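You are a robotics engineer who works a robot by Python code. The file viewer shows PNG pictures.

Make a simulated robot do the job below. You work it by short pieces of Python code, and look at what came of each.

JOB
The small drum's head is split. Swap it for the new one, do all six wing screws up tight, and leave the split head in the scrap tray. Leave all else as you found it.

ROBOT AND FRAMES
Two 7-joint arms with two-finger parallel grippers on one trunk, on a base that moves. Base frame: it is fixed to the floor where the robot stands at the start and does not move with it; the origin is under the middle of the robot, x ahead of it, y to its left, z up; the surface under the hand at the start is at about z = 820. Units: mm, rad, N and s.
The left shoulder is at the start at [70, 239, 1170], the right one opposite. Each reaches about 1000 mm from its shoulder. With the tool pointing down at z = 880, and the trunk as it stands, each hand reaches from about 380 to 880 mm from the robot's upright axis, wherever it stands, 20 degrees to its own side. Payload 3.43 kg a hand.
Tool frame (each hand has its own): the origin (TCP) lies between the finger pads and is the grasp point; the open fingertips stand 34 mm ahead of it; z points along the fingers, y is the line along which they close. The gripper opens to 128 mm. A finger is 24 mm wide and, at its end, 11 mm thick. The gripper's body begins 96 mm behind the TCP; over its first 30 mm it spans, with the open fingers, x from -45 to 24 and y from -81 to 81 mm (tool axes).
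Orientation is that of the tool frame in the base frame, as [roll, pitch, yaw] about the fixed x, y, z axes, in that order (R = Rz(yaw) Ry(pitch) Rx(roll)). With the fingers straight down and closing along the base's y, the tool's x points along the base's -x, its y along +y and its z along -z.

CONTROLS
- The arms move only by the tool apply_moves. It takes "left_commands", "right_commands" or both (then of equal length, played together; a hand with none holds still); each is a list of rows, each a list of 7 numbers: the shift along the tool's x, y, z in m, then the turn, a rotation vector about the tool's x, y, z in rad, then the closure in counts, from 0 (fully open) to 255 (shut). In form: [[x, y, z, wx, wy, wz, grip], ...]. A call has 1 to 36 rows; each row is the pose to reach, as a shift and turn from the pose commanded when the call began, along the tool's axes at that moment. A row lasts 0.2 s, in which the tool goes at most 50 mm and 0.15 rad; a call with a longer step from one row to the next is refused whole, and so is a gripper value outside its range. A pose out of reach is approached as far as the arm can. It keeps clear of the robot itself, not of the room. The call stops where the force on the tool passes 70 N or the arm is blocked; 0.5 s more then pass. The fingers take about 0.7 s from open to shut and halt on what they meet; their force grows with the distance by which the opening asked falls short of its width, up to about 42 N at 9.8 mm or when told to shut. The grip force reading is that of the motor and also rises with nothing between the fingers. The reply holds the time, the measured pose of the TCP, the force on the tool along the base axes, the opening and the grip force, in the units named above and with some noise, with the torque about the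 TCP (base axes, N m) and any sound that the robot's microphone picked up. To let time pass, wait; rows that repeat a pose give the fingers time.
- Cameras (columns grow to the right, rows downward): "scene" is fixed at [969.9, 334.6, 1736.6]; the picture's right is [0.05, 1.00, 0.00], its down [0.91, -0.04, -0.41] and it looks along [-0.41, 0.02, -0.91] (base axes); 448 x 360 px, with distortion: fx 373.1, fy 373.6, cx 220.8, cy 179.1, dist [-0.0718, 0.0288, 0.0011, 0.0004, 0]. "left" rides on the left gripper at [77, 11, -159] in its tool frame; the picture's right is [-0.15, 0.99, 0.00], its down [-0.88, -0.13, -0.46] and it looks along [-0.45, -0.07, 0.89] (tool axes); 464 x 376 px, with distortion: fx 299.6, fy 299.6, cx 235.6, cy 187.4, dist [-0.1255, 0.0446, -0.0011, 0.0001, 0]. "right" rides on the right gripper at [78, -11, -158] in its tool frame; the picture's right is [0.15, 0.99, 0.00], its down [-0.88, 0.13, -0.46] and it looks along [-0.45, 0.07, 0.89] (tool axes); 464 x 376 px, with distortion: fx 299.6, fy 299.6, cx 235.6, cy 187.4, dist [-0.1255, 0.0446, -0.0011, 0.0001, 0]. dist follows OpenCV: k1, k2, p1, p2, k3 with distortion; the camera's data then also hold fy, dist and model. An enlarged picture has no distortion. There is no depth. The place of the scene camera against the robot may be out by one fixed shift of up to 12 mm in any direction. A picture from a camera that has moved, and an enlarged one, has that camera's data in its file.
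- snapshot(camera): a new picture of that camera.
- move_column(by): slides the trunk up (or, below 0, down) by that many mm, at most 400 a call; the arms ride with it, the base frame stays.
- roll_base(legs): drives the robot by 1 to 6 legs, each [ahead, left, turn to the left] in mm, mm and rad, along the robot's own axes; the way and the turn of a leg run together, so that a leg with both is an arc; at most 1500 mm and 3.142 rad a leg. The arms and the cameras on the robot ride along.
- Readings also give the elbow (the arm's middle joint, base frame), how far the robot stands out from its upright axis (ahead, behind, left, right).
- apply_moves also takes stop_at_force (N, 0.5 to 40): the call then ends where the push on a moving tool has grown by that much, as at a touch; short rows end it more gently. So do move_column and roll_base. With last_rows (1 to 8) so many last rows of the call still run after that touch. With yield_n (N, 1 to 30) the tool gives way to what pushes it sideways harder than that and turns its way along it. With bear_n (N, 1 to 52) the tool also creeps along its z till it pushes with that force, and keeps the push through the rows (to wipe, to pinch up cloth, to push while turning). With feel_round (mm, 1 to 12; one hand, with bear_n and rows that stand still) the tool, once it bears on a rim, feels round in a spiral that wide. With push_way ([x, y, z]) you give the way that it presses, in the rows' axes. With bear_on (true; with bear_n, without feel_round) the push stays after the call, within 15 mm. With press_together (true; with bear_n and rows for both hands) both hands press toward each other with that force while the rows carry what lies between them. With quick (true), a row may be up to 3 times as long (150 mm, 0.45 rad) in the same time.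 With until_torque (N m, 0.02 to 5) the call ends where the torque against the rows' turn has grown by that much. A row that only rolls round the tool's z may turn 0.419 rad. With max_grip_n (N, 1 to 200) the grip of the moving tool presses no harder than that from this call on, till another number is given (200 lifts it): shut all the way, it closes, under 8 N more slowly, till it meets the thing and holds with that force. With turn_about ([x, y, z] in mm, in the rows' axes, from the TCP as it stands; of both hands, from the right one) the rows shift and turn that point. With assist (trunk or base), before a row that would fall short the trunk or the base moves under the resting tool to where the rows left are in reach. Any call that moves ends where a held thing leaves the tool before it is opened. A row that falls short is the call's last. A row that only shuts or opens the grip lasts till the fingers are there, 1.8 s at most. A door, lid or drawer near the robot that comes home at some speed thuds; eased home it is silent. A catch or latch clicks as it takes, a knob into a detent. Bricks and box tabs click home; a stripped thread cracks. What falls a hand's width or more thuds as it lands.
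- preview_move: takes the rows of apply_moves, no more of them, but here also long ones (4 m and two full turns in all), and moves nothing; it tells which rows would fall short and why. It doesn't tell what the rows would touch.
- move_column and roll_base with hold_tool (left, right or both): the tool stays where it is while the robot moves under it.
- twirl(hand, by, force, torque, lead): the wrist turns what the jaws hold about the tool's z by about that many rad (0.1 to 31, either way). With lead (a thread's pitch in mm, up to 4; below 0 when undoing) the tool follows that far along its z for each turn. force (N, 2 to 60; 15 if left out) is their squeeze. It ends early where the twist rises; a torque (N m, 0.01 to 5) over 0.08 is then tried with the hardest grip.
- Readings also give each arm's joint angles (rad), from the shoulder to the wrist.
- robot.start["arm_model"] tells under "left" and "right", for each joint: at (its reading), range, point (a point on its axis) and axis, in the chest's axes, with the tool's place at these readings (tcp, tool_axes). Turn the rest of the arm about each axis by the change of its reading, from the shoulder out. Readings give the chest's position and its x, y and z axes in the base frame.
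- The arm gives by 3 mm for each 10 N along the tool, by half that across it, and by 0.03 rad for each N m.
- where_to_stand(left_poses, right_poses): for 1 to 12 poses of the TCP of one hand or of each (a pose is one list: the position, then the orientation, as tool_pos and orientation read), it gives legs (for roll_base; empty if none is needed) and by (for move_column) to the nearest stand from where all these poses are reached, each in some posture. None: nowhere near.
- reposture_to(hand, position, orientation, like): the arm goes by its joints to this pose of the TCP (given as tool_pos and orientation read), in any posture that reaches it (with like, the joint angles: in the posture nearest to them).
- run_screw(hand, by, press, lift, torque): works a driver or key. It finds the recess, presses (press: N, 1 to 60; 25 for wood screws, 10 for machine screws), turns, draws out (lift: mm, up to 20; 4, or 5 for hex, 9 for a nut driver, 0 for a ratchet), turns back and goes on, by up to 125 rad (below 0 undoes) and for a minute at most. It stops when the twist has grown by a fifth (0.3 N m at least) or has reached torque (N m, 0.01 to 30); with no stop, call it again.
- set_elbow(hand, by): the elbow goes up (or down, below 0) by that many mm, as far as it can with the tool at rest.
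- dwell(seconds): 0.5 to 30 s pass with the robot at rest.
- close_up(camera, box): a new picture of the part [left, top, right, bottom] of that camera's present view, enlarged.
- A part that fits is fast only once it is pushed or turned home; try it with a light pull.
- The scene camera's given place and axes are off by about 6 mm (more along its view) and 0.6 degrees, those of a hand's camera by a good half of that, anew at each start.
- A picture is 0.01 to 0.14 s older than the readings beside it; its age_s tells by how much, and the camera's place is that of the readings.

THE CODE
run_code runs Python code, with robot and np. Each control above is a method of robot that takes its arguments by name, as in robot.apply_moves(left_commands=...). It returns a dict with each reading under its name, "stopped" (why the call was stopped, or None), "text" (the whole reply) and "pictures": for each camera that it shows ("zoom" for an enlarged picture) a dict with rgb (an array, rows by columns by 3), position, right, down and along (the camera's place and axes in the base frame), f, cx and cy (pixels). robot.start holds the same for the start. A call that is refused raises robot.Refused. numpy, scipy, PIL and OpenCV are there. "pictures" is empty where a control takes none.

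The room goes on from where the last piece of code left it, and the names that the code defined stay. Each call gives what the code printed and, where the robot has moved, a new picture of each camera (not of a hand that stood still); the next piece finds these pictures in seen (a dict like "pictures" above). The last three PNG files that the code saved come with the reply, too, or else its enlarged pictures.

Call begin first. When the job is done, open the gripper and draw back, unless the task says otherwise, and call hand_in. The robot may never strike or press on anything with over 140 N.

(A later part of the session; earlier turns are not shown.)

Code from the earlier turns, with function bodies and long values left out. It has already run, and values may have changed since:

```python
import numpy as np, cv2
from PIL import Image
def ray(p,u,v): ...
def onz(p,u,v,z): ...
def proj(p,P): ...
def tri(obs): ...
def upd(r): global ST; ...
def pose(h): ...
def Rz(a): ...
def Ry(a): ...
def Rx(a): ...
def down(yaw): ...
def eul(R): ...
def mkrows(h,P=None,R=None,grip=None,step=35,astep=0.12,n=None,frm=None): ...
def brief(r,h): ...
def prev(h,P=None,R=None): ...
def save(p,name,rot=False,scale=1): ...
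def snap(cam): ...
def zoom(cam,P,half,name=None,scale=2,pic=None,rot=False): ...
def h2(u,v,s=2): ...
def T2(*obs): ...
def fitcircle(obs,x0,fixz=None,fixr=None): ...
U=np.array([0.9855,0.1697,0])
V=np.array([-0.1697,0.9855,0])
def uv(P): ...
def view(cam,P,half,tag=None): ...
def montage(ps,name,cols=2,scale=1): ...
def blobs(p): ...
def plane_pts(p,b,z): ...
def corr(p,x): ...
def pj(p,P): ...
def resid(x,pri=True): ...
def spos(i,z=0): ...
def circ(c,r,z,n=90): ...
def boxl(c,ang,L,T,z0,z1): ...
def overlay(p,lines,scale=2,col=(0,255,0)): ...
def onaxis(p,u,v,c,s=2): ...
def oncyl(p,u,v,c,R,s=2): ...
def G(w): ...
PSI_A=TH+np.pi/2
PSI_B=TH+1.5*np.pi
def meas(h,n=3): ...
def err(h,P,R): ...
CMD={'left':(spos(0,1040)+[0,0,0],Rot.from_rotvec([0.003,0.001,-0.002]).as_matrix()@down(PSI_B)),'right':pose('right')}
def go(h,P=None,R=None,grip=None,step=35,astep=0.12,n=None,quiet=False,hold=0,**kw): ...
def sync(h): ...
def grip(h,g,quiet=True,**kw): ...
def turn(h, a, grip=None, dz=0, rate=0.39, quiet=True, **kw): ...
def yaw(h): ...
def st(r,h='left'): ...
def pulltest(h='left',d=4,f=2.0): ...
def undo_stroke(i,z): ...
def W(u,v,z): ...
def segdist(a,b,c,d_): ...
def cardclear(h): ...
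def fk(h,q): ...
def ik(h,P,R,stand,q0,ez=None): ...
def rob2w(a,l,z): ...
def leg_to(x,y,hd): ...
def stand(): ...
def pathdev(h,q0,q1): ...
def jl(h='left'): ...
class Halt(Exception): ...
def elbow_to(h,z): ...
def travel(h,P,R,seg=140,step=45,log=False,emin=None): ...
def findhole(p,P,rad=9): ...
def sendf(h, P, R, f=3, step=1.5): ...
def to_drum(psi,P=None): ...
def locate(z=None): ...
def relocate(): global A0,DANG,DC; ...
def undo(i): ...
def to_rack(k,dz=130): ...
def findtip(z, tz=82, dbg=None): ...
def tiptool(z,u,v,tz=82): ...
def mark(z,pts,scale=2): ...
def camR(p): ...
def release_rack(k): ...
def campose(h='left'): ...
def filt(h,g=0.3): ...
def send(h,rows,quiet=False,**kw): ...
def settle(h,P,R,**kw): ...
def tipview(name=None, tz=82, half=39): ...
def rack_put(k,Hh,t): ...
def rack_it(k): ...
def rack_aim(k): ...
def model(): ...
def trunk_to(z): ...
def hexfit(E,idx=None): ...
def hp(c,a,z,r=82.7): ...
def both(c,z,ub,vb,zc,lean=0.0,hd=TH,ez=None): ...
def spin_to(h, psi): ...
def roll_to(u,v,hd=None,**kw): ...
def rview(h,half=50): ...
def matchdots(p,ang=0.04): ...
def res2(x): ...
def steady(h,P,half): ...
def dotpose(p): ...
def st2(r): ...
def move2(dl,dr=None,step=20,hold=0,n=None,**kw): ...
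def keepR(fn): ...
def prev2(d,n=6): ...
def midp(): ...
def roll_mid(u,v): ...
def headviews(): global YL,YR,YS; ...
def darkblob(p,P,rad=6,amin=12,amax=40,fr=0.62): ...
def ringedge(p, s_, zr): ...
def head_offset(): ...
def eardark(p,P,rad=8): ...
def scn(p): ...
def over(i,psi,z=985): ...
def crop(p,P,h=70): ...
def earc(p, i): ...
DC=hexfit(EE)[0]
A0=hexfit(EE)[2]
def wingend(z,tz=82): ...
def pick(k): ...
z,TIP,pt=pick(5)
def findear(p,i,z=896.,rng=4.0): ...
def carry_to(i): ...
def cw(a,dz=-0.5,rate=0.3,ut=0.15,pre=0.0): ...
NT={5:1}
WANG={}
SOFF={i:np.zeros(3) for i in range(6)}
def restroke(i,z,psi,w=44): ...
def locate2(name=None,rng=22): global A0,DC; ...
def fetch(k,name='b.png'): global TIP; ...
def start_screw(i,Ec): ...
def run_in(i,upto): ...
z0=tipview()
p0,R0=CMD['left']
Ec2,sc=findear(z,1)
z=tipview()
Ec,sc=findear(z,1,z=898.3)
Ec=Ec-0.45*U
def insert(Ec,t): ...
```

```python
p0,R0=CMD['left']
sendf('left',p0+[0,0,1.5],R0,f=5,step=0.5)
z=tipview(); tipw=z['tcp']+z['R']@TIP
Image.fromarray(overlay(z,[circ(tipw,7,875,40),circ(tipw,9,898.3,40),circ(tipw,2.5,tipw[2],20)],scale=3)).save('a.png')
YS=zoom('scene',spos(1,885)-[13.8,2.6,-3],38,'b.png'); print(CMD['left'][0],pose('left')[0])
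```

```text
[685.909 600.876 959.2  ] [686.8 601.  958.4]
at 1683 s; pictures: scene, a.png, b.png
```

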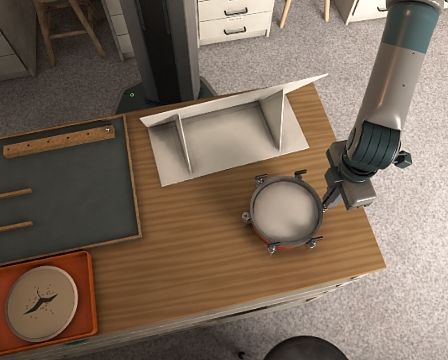

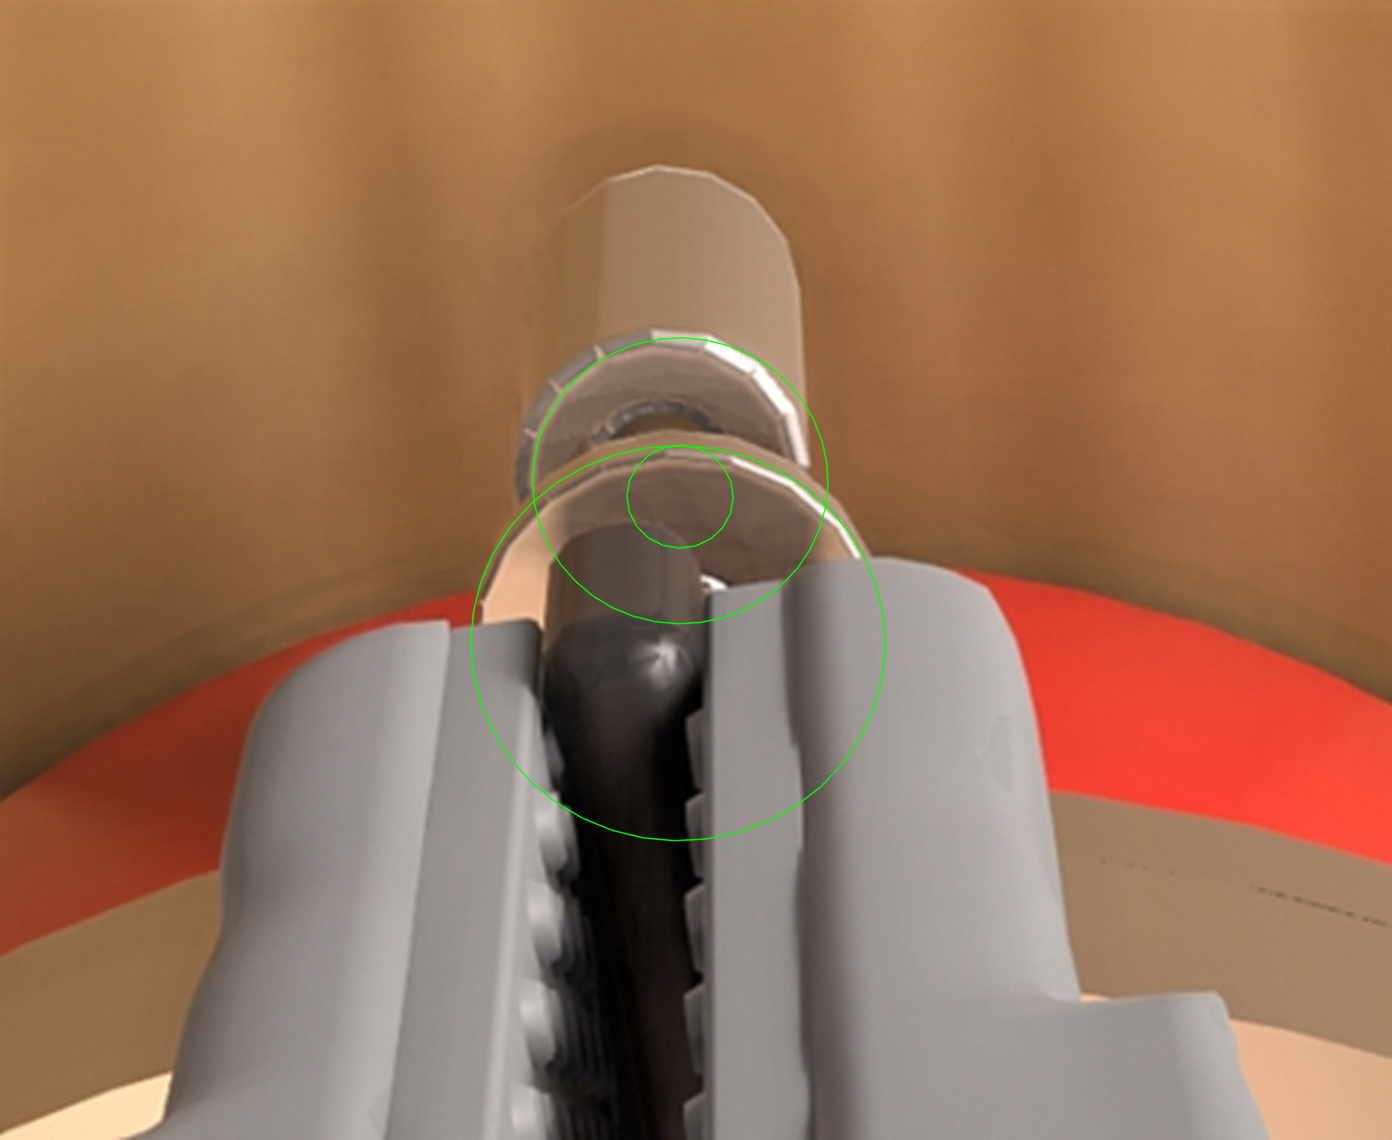

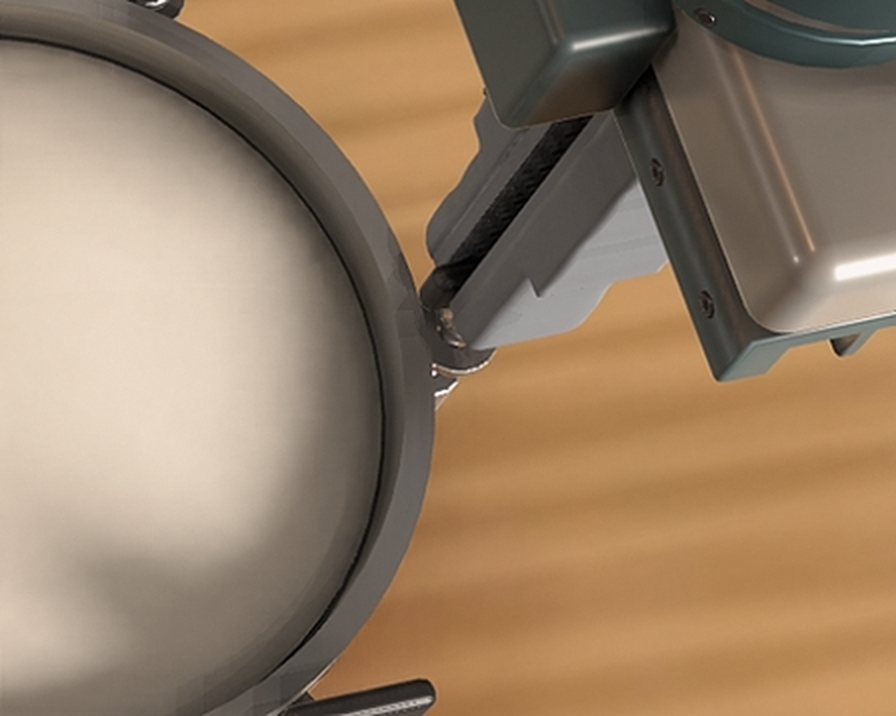

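```python
p0,R0=CMD['left']; P=p0-0.85*U+0.4*V
sendf('left',P,R0,f=5,step=0.5)
r=sendf('left',np.r_[P[:2],946],R0,f=3,step=0.6); st(r)
def first_turn(i):
    if pose('left')[0][2]>953.5: raise Halt('not in the mouth')
    r=send('left',[[0,0,0,0,0,0,255]]*3,True,max_grip_n=9); st(r)
    r,d=cw(np.pi,pre=0.8); NT[i]=d/np.pi; st(r)
    if r['stopped']: raise Halt('torque')
first_turn(1)
SOFF[1]=np.array([-1.0,0.3,0])
run_in(1,5); SOFF[1]*=0
p=locate2('c.png')
def carry_to(i):
    to_drum(PSI_A+0.6,W(770,300,1060))
    cur=np.arctan2(-CMD['left'][1][0,1],CMD['left'][1][1,1])%(2*np.pi)
    turn('left',PSI_B-cur)
    travel('left',spos(i,1020),down(PSI_B),emin=1330); jl()
    for zz in (1005,1000,1000,1000): go('left',spos(i,zz),down(PSI_B),quiet=True)
    z=tipview(); Ec,sc=findear(z,i,z=898.3); print('ear off',Ec-spos(i,898.3),sc)
    Image.fromarray(overlay(z,[circ(Ec,9.0,898.3,40),circ(Ec,3.9,898.3,30),circ(Ec,7,875,30),z['tcp']+(z['R']@(circ(TIP,2.5,82,20)).T).T],scale=3)).save('a.png')
    return Ec
fetch(0)
Ec=carry_to(4)
```

```text
t1686 yaw 4.882 [683.9, 602.1, 952.9] F [-1.7, 0.4, -0.3] T [0.08, 0.05, 0.03] w 4.7 elb 1346.5 stopped in row 10 (left hand): the force on the tool changed []
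  t1687 yaw 4.882 [683.9, 602.0, 952.9] F [-0.5, 1.4, -2.3] T [0.07, -0.04, 0.02] w 5.3 elb 1346.5  []
  t1690 yaw 1.741 [684.8, 599.4, 952.3] F [0.7, -3.0, -0.3] T [0.01, -0.04, 0.06] w 5.3 elb 1335.8  []
2.0 10.7  t1701 yaw 1.744 [685.8, 601.1, 951.2] F [-0.7, 1.0, 0.0] T [-0.04, -0.01, 0.05] w 5.4 elb 1347.3  []
3.0 10.5  t1712 yaw 1.741 [685.8, 601.2, 950.1] F [0.0, 0.3, -0.5] T [-0.02, -0.06, 0.06] w 5.4 elb 1333.2  []
4.0 10.7  t1723 yaw 1.741 [685.9, 601.4, 950.1] F [-0.1, 0.1, 0.4] T [-0.01, 0.0, 0.02] w 5.2 elb 1335.1  []
5.0 10.4  t1733 yaw 1.744 [685.7, 601.9, 949.1] F [-0.3, 2.1, 0.2] T [0.03, -0.03, 0.01] w 5.6 elb 1336.1  []
pull  t1734 yaw 1.744 [685.7, 601.8, 949.2] F [-0.3, 2.8, -0.9] T [0.07, 0.0, 0.03] w 5.6 elb 1336.1  []
fz -1.4
drum 694.0 504.6 0.586 change [ 0.4   -0.6   -0.006]
  t1760 yaw 1.740 [420.9, 54.0, 914.9] F [-0.2, -0.3, 0.7] T [0.0, 0.01, -0.02] w 4.8 elb 1292.8  []
[420.9, 54.0, 914.9] elb [541.4, 354.5, 1292.8] [1.457, 0.325, -2.061, 2.059, -1.993, 1.119, 0.716] chest 1355.0 [209, 141, 177]
  t1762 yaw 1.740 [423.1, 57.8, 941.6] F [0.8, -0.3, -1.4] T [0.0, -0.01, 0.04] w 4.8 elb 1312.0  []
tip [ 0.063  0.514 82.   ] (np.float64(210.28242677824267), np.float64(166.5))
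[701.4, 407.3, 1021.1] elb [454.8, 615.4, 1371.6] [1.689, 0.988, -2.021, 1.566, -1.503, 1.218, 2.548] chest 1356.2 [284, 251, 205]
ear off [0.2 1.4 0. ] 12.790026
at 1780 s; pictures: scene, left, c.png, b.png, a.png
```

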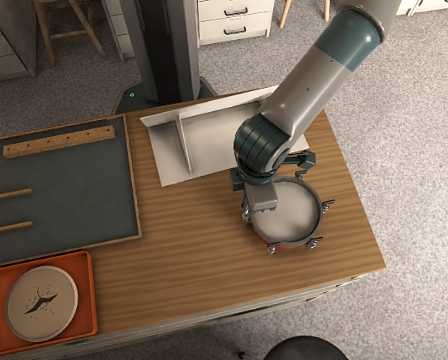

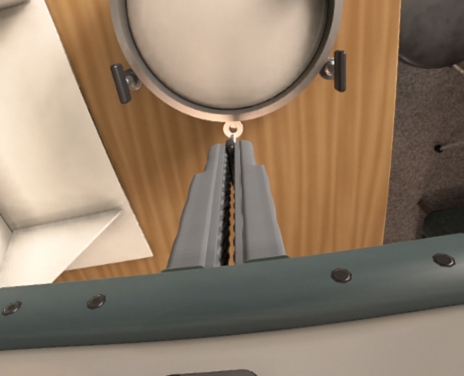

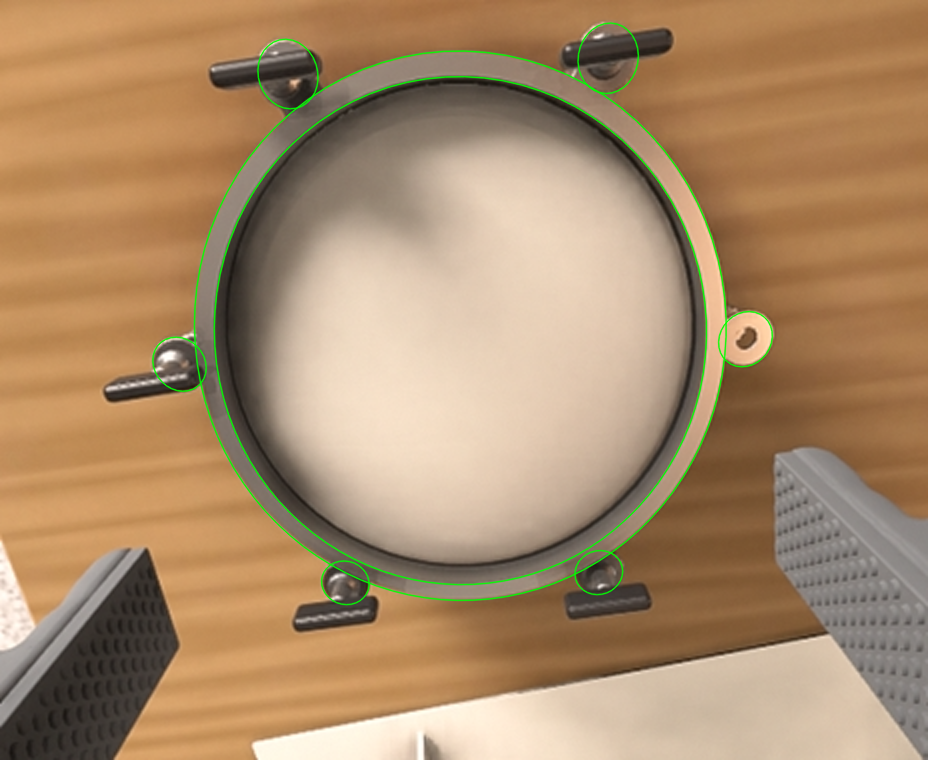

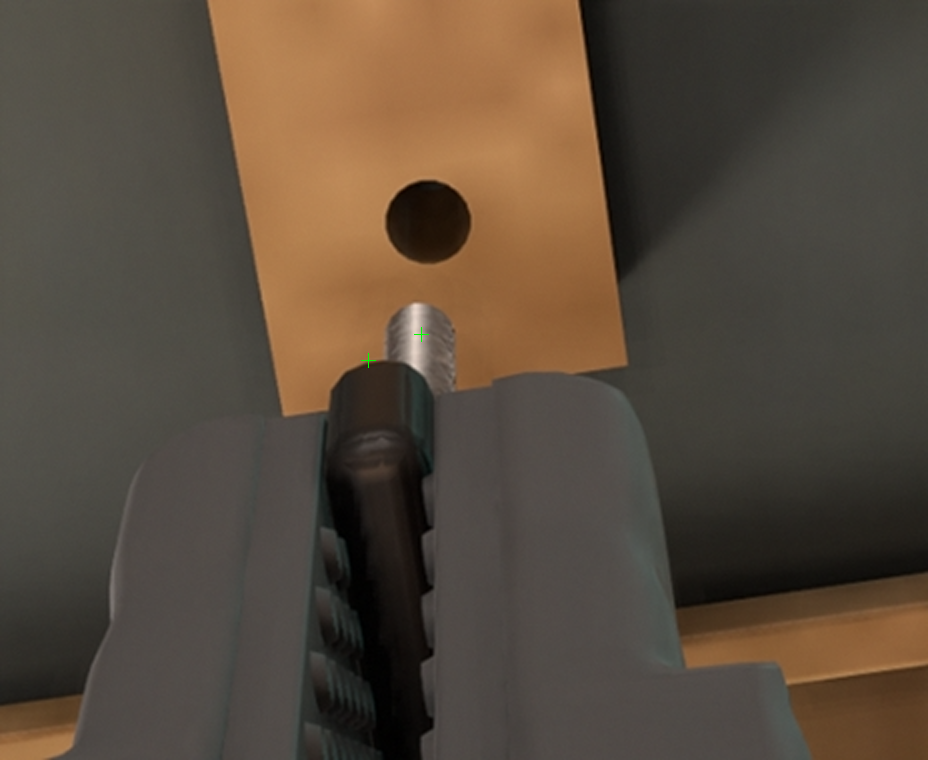

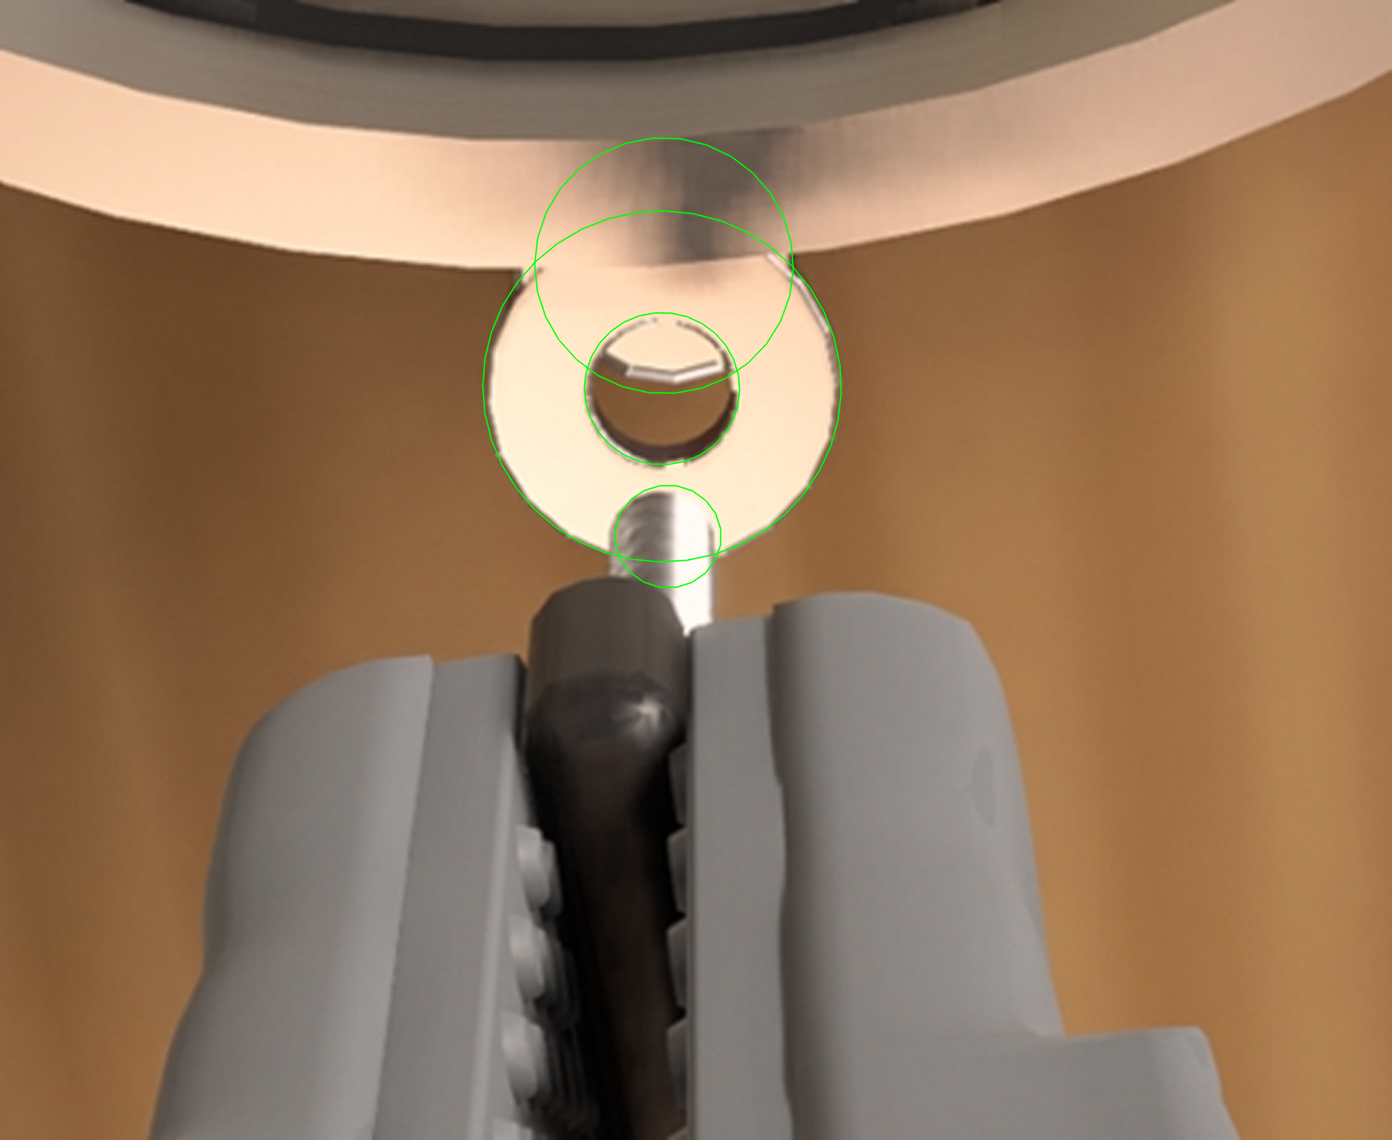

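```python
TIP=np.array([-0.22,0.22,82.])
r=insert(Ec+0.3*V,TIP)
first_turn(4)
run_in(4,5)
p=locate2('c.png')
```

```text
t1785 yaw 4.882 [699.3, 411.3, 964.2] F [-0.2, 0.7, -1.2] T [0.03, 0.02, 0.02] w 4.8 elb 1348.7  []
  t1789 yaw 4.882 [698.9, 411.3, 951.3] F [0.0, -0.6, -0.9] T [-0.09, -0.03, -0.04] w 4.8 elb 1343.6 stopped in row 16 (left hand): the force on the tool changed []
  t1790 yaw 4.880 [698.9, 411.1, 951.3] F [-0.1, 0.3, -0.4] T [-0.08, -0.03, -0.02] w 5.5 elb 1346.5  []
  t1792 yaw 1.740 [697.9, 408.5, 952.0] F [0.1, -5.5, 1.8] T [-0.03, 0.05, 0.02] w 5.5 elb 1333.5  []
2.0 10.4  t1804 yaw 1.745 [700.2, 410.3, 950.1] F [1.0, 0.4, 0.5] T [0.15, 0.02, 0.04] w 5.2 elb 1336.1  []
3.0 10.4  t1814 yaw 1.745 [699.8, 409.6, 949.8] F [-0.2, 2.5, 1.2] T [0.0, 0.01, 0.06] w 5.4 elb 1338.3  []
4.0 10.4  t1824 yaw 1.745 [700.0, 409.1, 950.5] F [-0.4, 1.2, 1.8] T [0.01, -0.02, 0.02] w 5.4 elb 1335.2  []
5.0 10.7  t1834 yaw 1.745 [700.1, 410.2, 950.0] F [1.3, 2.5, 3.1] T [0.05, -0.04, 0.03] w 5.3 elb 1336.4  []
pull  t1835 yaw 1.746 [700.1, 410.2, 950.0] F [0.5, 1.1, 0.2] T [0.05, 0.05, -0.02] w 5.3 elb 1336.4 stopped in row 5 (left hand): the force on the tool changed  []
drum 694.4 504.6 0.598 change [0.4   0.    0.012]
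at 1842 s; pictures: scene, left, c.png
```

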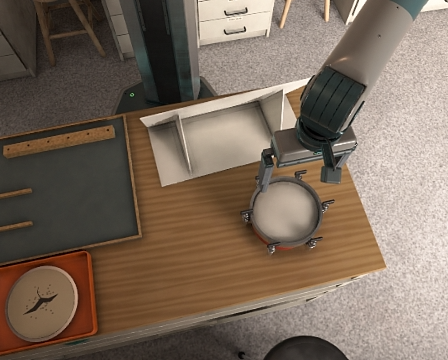

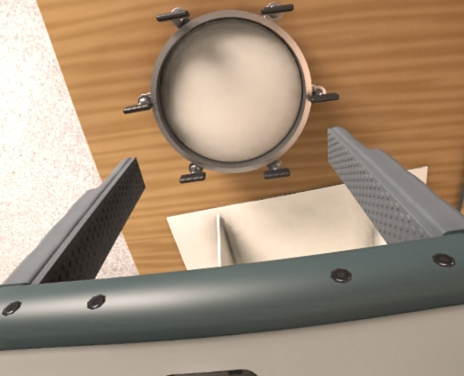

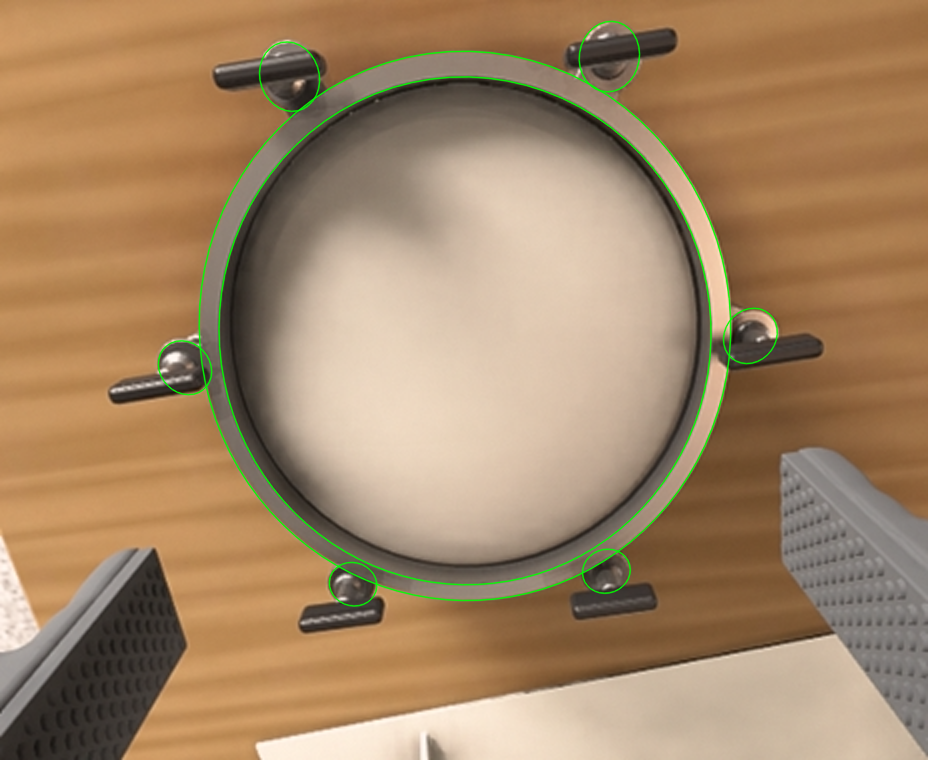

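```python
def goto_screw(i,psi,z=949.5):
    p0,R0=CMD['left']
    if p0[2]<985: go('left',np.r_[p0[:2],990],R0,quiet=True,step=15)
    grip('left',G(30),max_grip_n=200)
    travel('left',np.r_[DC,995],CMD['left'][1],emin=1320)
    cur=np.arctan2(-CMD['left'][1][0,1],CMD['left'][1][1,1])%(2*np.pi)
    if abs(psi-cur)>0.02: turn('left',psi-cur)
    travel('left',spos(i,990),down(psi),emin=1330); go('left',spos(i,975),down(psi),quiet=True)
    r=sendf('left',spos(i,z),down(psi),f=4,step=4)
    if r['stopped']: st(r); raise Halt('touched on the way down')
    go('left',spos(i,z),down(psi),quiet=True)
def snug(i):
    goto_screw(i,PSI_B)
    first=True
    while NT[i]<10:
        if not first: restroke(i,949.3,PSI_B)
        first=False
        r=grip('left',255,max_grip_n=14)
        if not 3.5<r['left_grip_width']<7.5: st(r); raise Halt('grip')
        r,d=cw(np.pi,pre=0.4,rate=0.2 if NT[i]<5.5 else 0.09,ut=0.1); NT[i]+=d/np.pi; print(i,round(NT[i],2),end=''); st(r)
        if r['stopped']: break
    m=meas('left',2); print('  torque',m[3])
    WANG[i]=yaw('left')%(2*np.pi)
    grip('left',G(30),max_grip_n=200); p0,R0=CMD['left']; go('left',p0+[0,0,45],R0,quiet=True,step=15)
trunk_to(1375)
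snug(5)
z=steady('left',spos(5,905),39); save(z,'a.png',scale=2)
```

```text
5 6.0  t1857 yaw 1.741 [780.5, 464.1, 949.6] F [-3.1, 2.1, -0.3] T [-0.08, 0.07, 0.02] w 5.1 elb 1317.5  []
5 7.0  t1872 yaw 1.748 [781.0, 463.5, 949.6] F [-0.1, 1.6, 3.1] T [0.04, 0.0, 0.02] w 5.3 elb 1316.4  []
5 7.93  t1886 yaw 1.959 [780.7, 462.4, 949.2] F [-0.9, -0.4, 0.6] T [-0.02, 0.0, -0.15] w 5.4 elb 1313.8 stopped in row 35 (left hand): the torque grew by the amount []
  torque [ 0.025 -0.025 -0.155]
at 1889 s; pictures: scene, right, left, a.png
```

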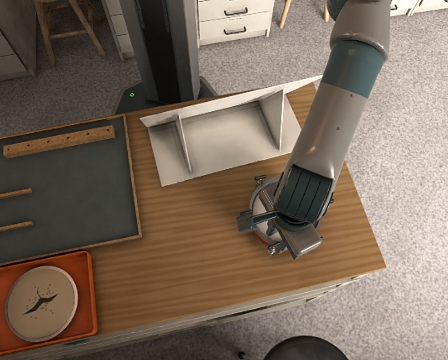

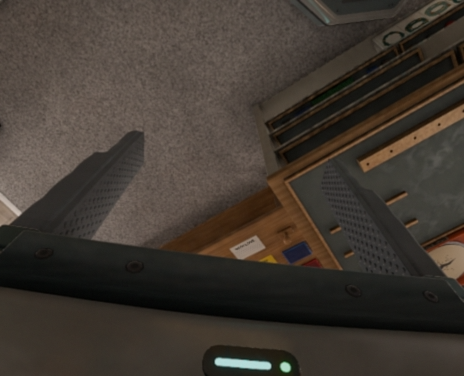

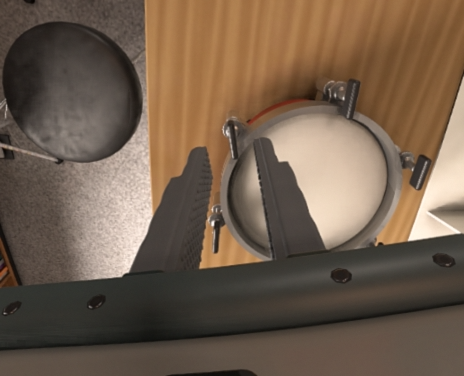

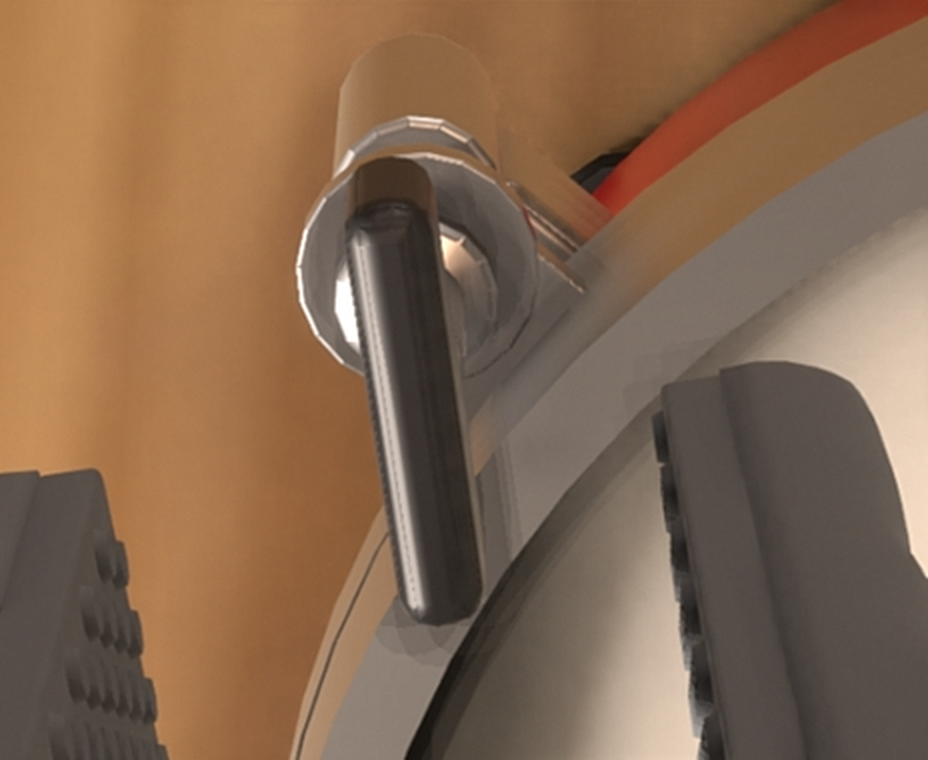

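```python
for i in (2,0,3):
    snug(i); jl()
p=locate2('c.png')
```

```text
2 6.0  t1903 yaw 1.738 [606.6, 545.9, 949.0] F [0.4, -3.3, 2.8] T [-0.01, -0.05, 0.04] w 5.2 elb 1346.8  []
2 7.0  t1919 yaw 1.748 [608.0, 546.8, 947.5] F [-2.8, 2.5, 2.3] T [0.0, 0.03, 0.02] w 5.1 elb 1344.9  []
2 7.91  t1934 yaw 2.041 [606.7, 546.3, 948.1] F [-0.7, 0.6, 0.0] T [-0.02, -0.03, -0.14] w 5.1 elb 1340.5 stopped in row 34 (left hand): the torque grew by the amount []
  torque [ 0.    0.   -0.16]
[607.4, 545.5, 993.1] elb [338.9, 715.1, 1356.1] [1.401, 1.346, -1.792, 1.738, -1.679, 1.194, -0.408] chest 1384.4 [312, 195, 144]
0 6.0  t1952 yaw 1.745 [772.5, 558.2, 948.9] F [-0.7, -2.1, 0.3] T [-0.06, -0.01, 0.06] w 5.1 elb 1303.7  []
0 7.0  t1967 yaw 1.744 [772.3, 558.9, 949.0] F [-1.4, -2.4, 0.9] T [-0.04, -0.04, 0.05] w 5.4 elb 1303.0  []
0 7.9  t1982 yaw 2.044 [774.9, 559.3, 950.4] F [0.3, 0.3, 0.8] T [-0.03, -0.03, -0.15] w 5.0 elb 1303.0 stopped in row 34 (left hand): the torque grew by the amount []
  torque [-0.03  -0.015 -0.14 ]
[774.9, 559.1, 994.8] elb [450.5, 615.3, 1327.2] [1.354, 0.99, -1.649, 1.009, -1.539, 1.286, -0.799] chest 1384.7 [241, 231, 311]
3 6.0  t1999 yaw 1.738 [615.6, 452.3, 949.4] F [0.1, 2.4, 2.1] T [0.2, 0.01, 0.02] w 5.2 elb 1333.7  []
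3 7.0  t2014 yaw 1.742 [613.9, 451.4, 948.8] F [0.6, 2.5, 0.9] T [0.03, 0.0, 0.03] w 5.2 elb 1332.8  []
3 7.9  t2028 yaw 2.060 [615.2, 451.1, 949.7] F [0.6, 1.2, -0.2] T [0.0, 0.0, -0.14] w 5.2 elb 1330.2 stopped in row 33 (left hand): the torque grew by the amount []
  torque [-0.02  -0.015 -0.125]
[614.5, 449.7, 994.2] elb [393.4, 682.6, 1346.3] [1.405, 1.197, -1.777, 1.812, -1.723, 1.237, -0.159] chest 1383.1 [278, 192, 130]
drum 695.4 502.8 0.601 change [ 1.    -1.8    0.003]
at 2035 s; pictures: scene, left, c.png
```

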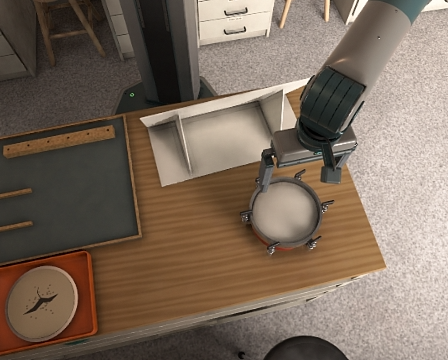

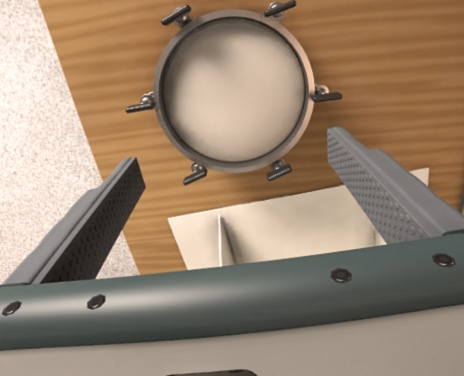

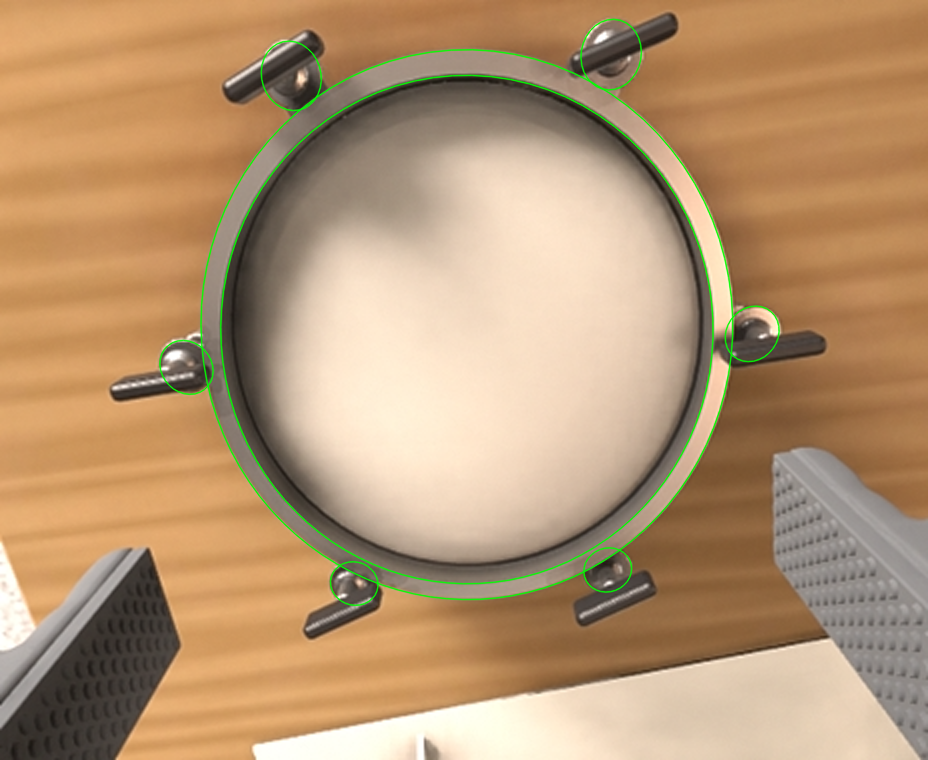

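```python
for i in (1,4):
    snug(i)
p=locate2('c.png')
def tighten(i,target=0.36,maxturn=0.6):
    goto_screw(i,WANG[i],z=949.0)
    r=grip('left',255,max_grip_n=200)
    if not 3.5<r['left_grip_width']<7: st(r); raise Halt('grip')
    p0,R0=CMD['left']; send('left',[[0,0,0.0008,0,0,0,255]],True)
    done=0; log=[]
    while done<maxturn:
        a=0.05
        r=send('left',[[0,0,0,0,0,a/2,255]]+[[0,0,0,0,0,a,255]]*4,True); done+=a
        tq=np.mean([r['left_torque'][2]]+[upd(robot.dwell(seconds=0.5))['left_torque'][2]])
        log.append((round(yaw('left'),3),round(tq,2),r['left_grip_width'],r['left_contact_force'][2]))
        extra=[l for l in r['text'].split('\n') if not l.startswith(('left','right','clock','trunk','robot x','stands','chest'))]
        if extra: print(extra)
        if tq>=target: break
    print(i,[tuple(float(x) for x in l) for l in log])
    WANG[i]=yaw('left')%(2*np.pi)
    return tq
def letgo():
    grip('left',G(30)); p0,R0=CMD['left']; go('left',p0+[0,0,45],R0,quiet=True,step=15)
tq=tighten(5,0.35,0.4)
```

```text
1 6.0  t2048 yaw 1.742 [687.6, 601.1, 949.5] F [1.0, 4.9, 2.8] T [0.18, -0.01, 0.03] w 5.5 elb 1323.3  []
1 7.0  t2064 yaw 1.742 [688.0, 600.7, 949.9] F [0.5, 3.4, 2.9] T [0.14, 0.0, 0.02] w 5.2 elb 1325.5  []
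1 7.9  t2079 yaw 2.047 [686.6, 599.0, 948.9] F [-0.4, 2.5, 0.5] T [0.01, 0.05, -0.15] w 5.5 elb 1320.2 stopped in row 34 (left hand): the torque grew by the amount []
  torque [ 0.015  0.05  -0.14 ]
4 6.0  t2099 yaw 1.737 [702.6, 408.6, 948.3] F [-2.3, 1.2, 2.1] T [-0.04, 0.0, 0.03] w 5.0 elb 1352.2  []
4 7.0  t2115 yaw 1.751 [703.8, 406.9, 947.4] F [-0.2, 2.9, 3.2] T [0.06, 0.0, 0.06] w 5.0 elb 1354.6  []
4 7.89  t2130 yaw 2.082 [703.4, 406.6, 948.8] F [0.1, 2.8, -0.5] T [0.02, 0.0, -0.13] w 5.3 elb 1347.9 stopped in row 33 (left hand): the torque grew by the amount []
  torque [-0.015  0.    -0.14 ]
drum 696.6 501.8 0.607 change [ 1.2   -1.     0.006]
5 [(1.92, 0.18, 4.8, 2.6), (1.873, 0.22, 4.8, 1.8), (1.824, 0.24, 4.8, 1.9), (1.774, 0.29, 4.8, 2.9), (1.729, 0.31, 4.8, 1.9), (1.678, 0.28, 4.8, 1.9), (1.629, 0.48, 4.9, 1.9)]
at 2158 s; pictures: scene, left, c.png
```

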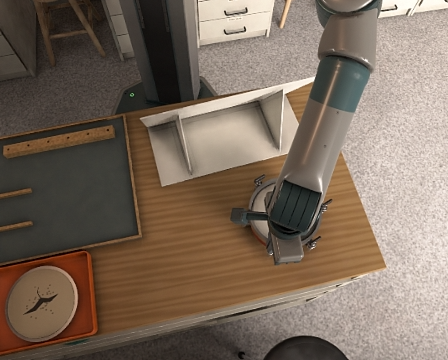

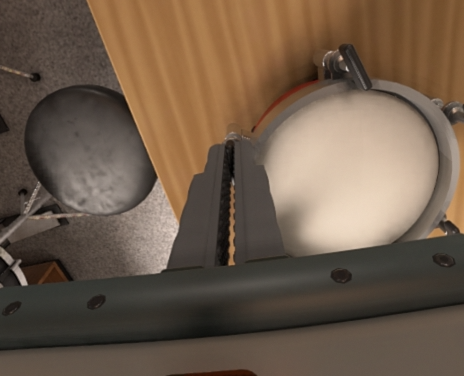

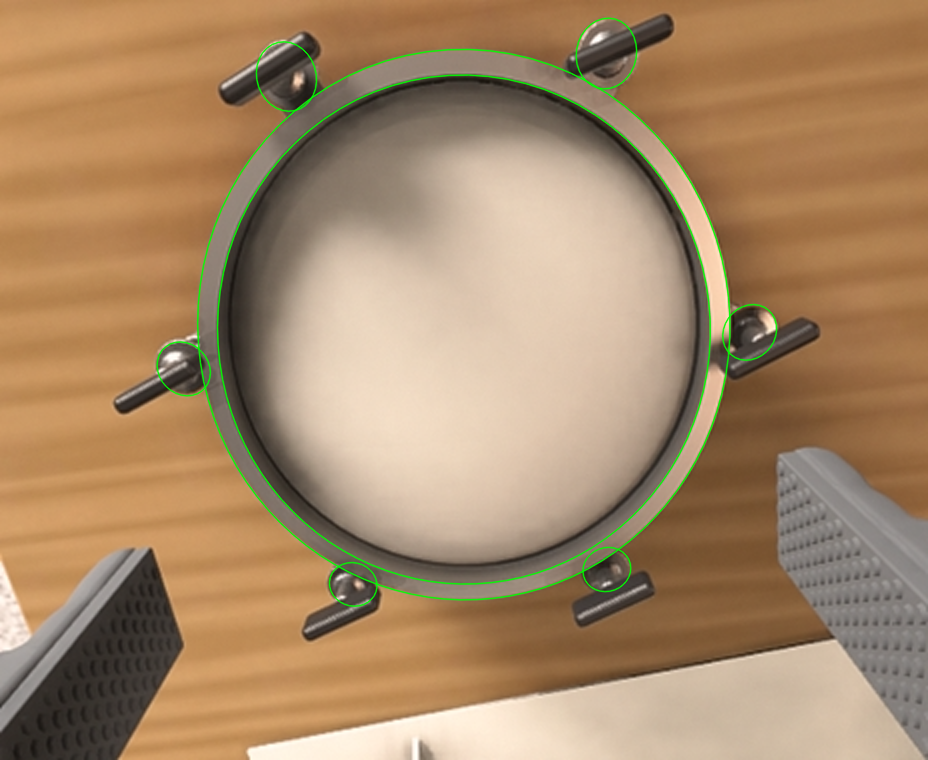

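```python
letgo()
p=locate2()
def wingmodel(): 
    ls=[circ(DC,86,910)]
    for i in range(6): ls+=boxl(spos(i),PSI_A+A0-np.radians(37.4),30,6,917,928)
    return ls
Image.fromarray(overlay(p,wingmodel())).save('c.png')
```

```text
drum 698.0 501.2 0.613 change [ 1.4   -0.6    0.006]
at 2165 s; pictures: scene, left, c.png
```

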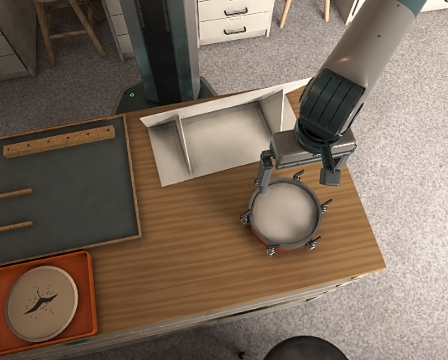

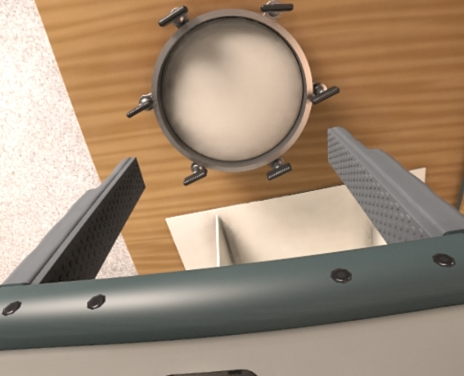

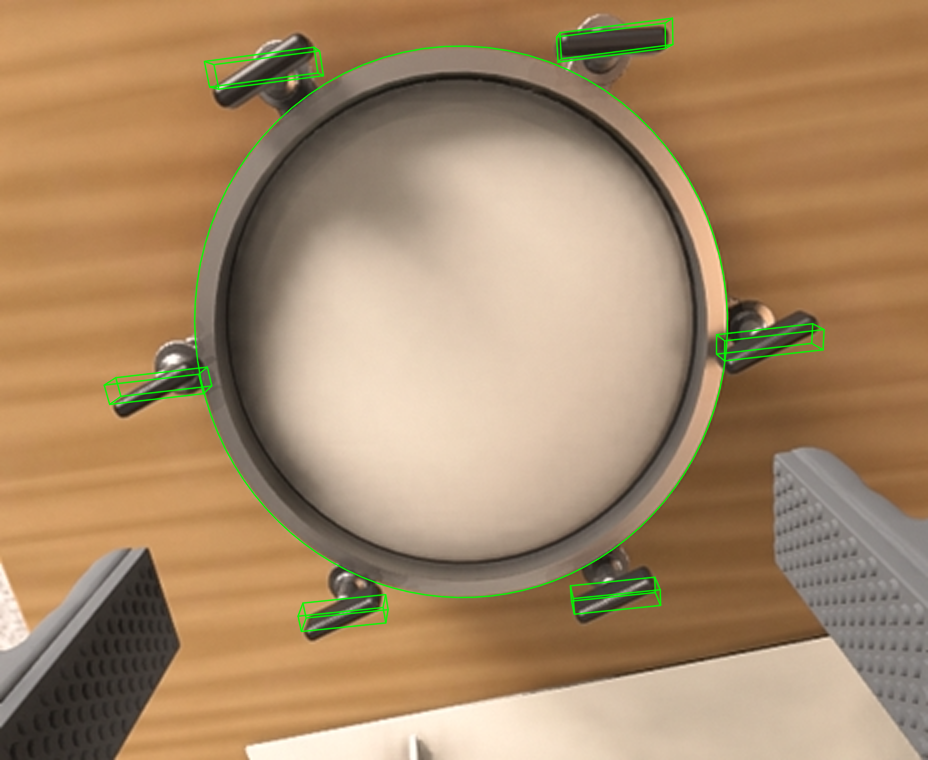

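```python
def tighten(i,target=0.43):
    DCs=DC.copy()
    goto_screw(i,WANG[i],z=949.0)
    r=grip('left',255,max_grip_n=200)
    if not 3.5<r['left_grip_width']<7: st(r); raise Halt('grip')
    send('left',[[0,0,0.0008,0,0,0,255]],True)
    tight=PSI_A+A0-np.radians(37.4); log=[]
    while True:
        rem=yaw('left')%(2*np.pi)-tight
        a=0.08 if rem>0.12 else 0.025
        r=send('left',[[0,0,0,0,0,a/2,255]]+[[0,0,0,0,0,a,255]]*4,True)
        tq=np.mean([r['left_torque'][2]]+[upd(robot.dwell(seconds=0.5))['left_torque'][2]])
        rem=yaw('left')%(2*np.pi)-tight
        log.append((round(rem,3),round(tq,2)))
        extra=[l for l in r['text'].split('\n') if not l.startswith(('left','right','clock','trunk','robot x','stands','chest'))]
        if extra: print(extra)
        if tq>=target or rem<-0.11: break
    print(i,[tuple(float(x) for x in l) for l in log],r['left_grip_width'])
    WANG[i]=yaw('left')%(2*np.pi)
    letgo()
DC=DC-1.3*U[:2]
for i in (2,0,3): tighten(i)
p=locate2(); Image.fromarray(overlay(p,wingmodel())).save('c.png')
```

```text
2 [(0.271, 0.18), (0.196, 0.24), (0.118, 0.3), (0.095, 0.28), (0.064, 0.29), (0.04, 0.32), (0.02, 0.52)] 4.8
0 [(0.285, 0.18), (0.206, 0.2), (0.128, 0.31), (0.045, 0.31), (0.023, 0.28), (0.002, 0.36), (-0.021, 0.46)] 4.9
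3 [(0.291, 0.2), (0.213, 0.22), (0.143, 0.29), (0.058, 0.34), (0.031, 0.36), (0.007, 0.35), (-0.018, 0.36), (-0.04, 0.49)] 4.6
drum 697.3 504.4 0.559 change [ 0.6    3.4   -0.054]
at 2238 s; pictures: scene, c.png
```

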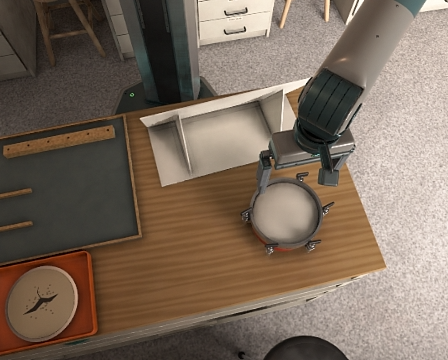

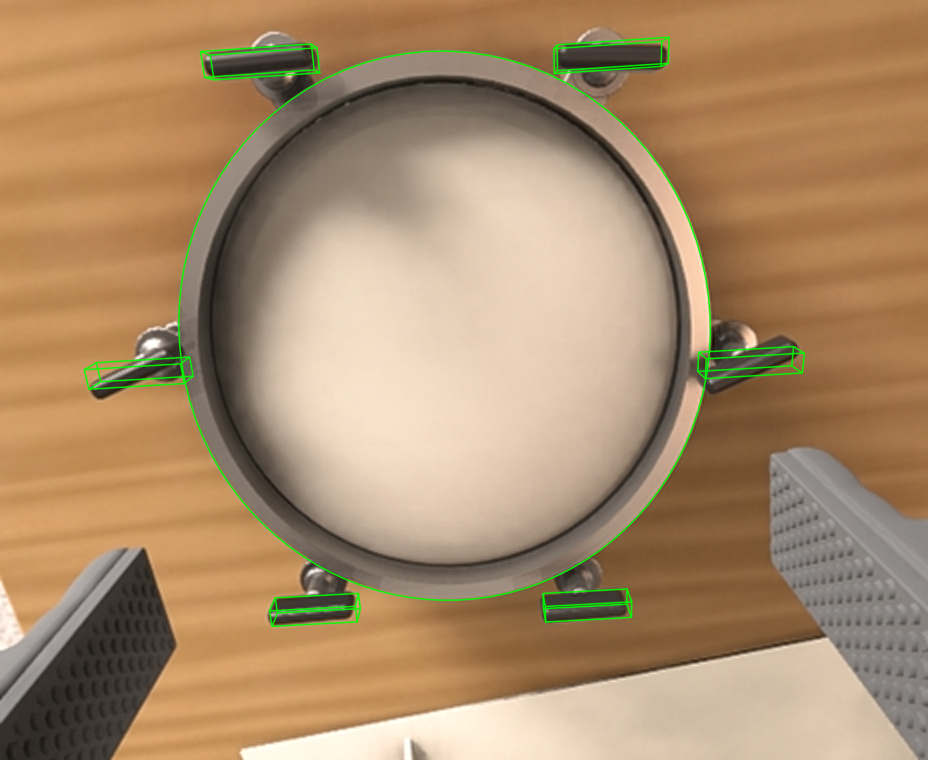

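```python
WANG[1]-=0.045; WANG[4]-=0.05
DC=DC-1.0*U[:2]
tighten(1); tighten(4)
p=locate2(); Image.fromarray(overlay(p,wingmodel())).save('c.png')
```

```text
1 [(0.293, 0.22), (0.216, 0.22), (0.141, 0.29), (0.057, 0.3), (0.032, 0.32), (0.009, 0.42), (-0.016, 0.41), (-0.045, 0.44)] 4.6
  t2270 yaw 2.037 [700.1, 408.8, 959.9] F [0.0, -0.9, 0.9] T [-0.06, 0.06, 0.0] w 29.9 elb 1348.9 stopped in row 7 (left hand): the force on the tool changed  []
Traceback (most recent call last):
  File "code113", line 4, in <module>
    tighten(1); tighten(4)
                ~~~~~~~^^^
  File "code112", line 4, in tighten
    goto_screw(i,WANG[i],z=949.0)
    ~~~~~~~~~~^^^^^^^^^^^^^^^^^^^
  File "code108", line 11, in goto_screw
    if r['stopped']: st(r); raise Halt('touched on the way down')
                            ^^^^^^^^^^^^^^^^^^^^^^^^^^^^^^^^^^^^^
Halt: touched on the way down
at 2270 s; pictures: scene, left
```

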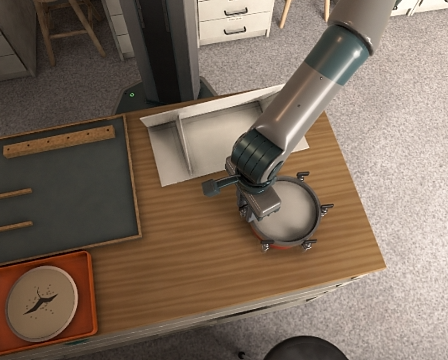

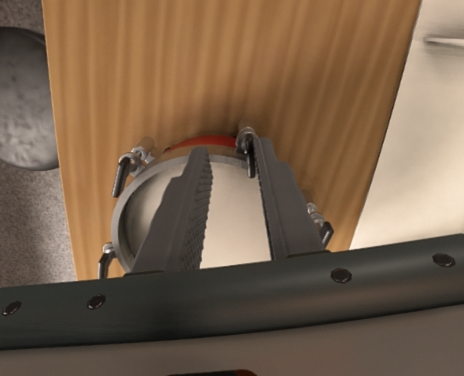

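```python
p0,R0=CMD['left']; go('left',p0+[0,0,35],R0,quiet=True,step=15)
Aold=A0
p=locate2(); Image.fromarray(overlay(p,wingmodel())).save('c.png')
```

```text
drum 692.3 500.0 0.496 change [-4.    -4.2   -0.063]
at 2276 s; pictures: scene, left, c.png
```

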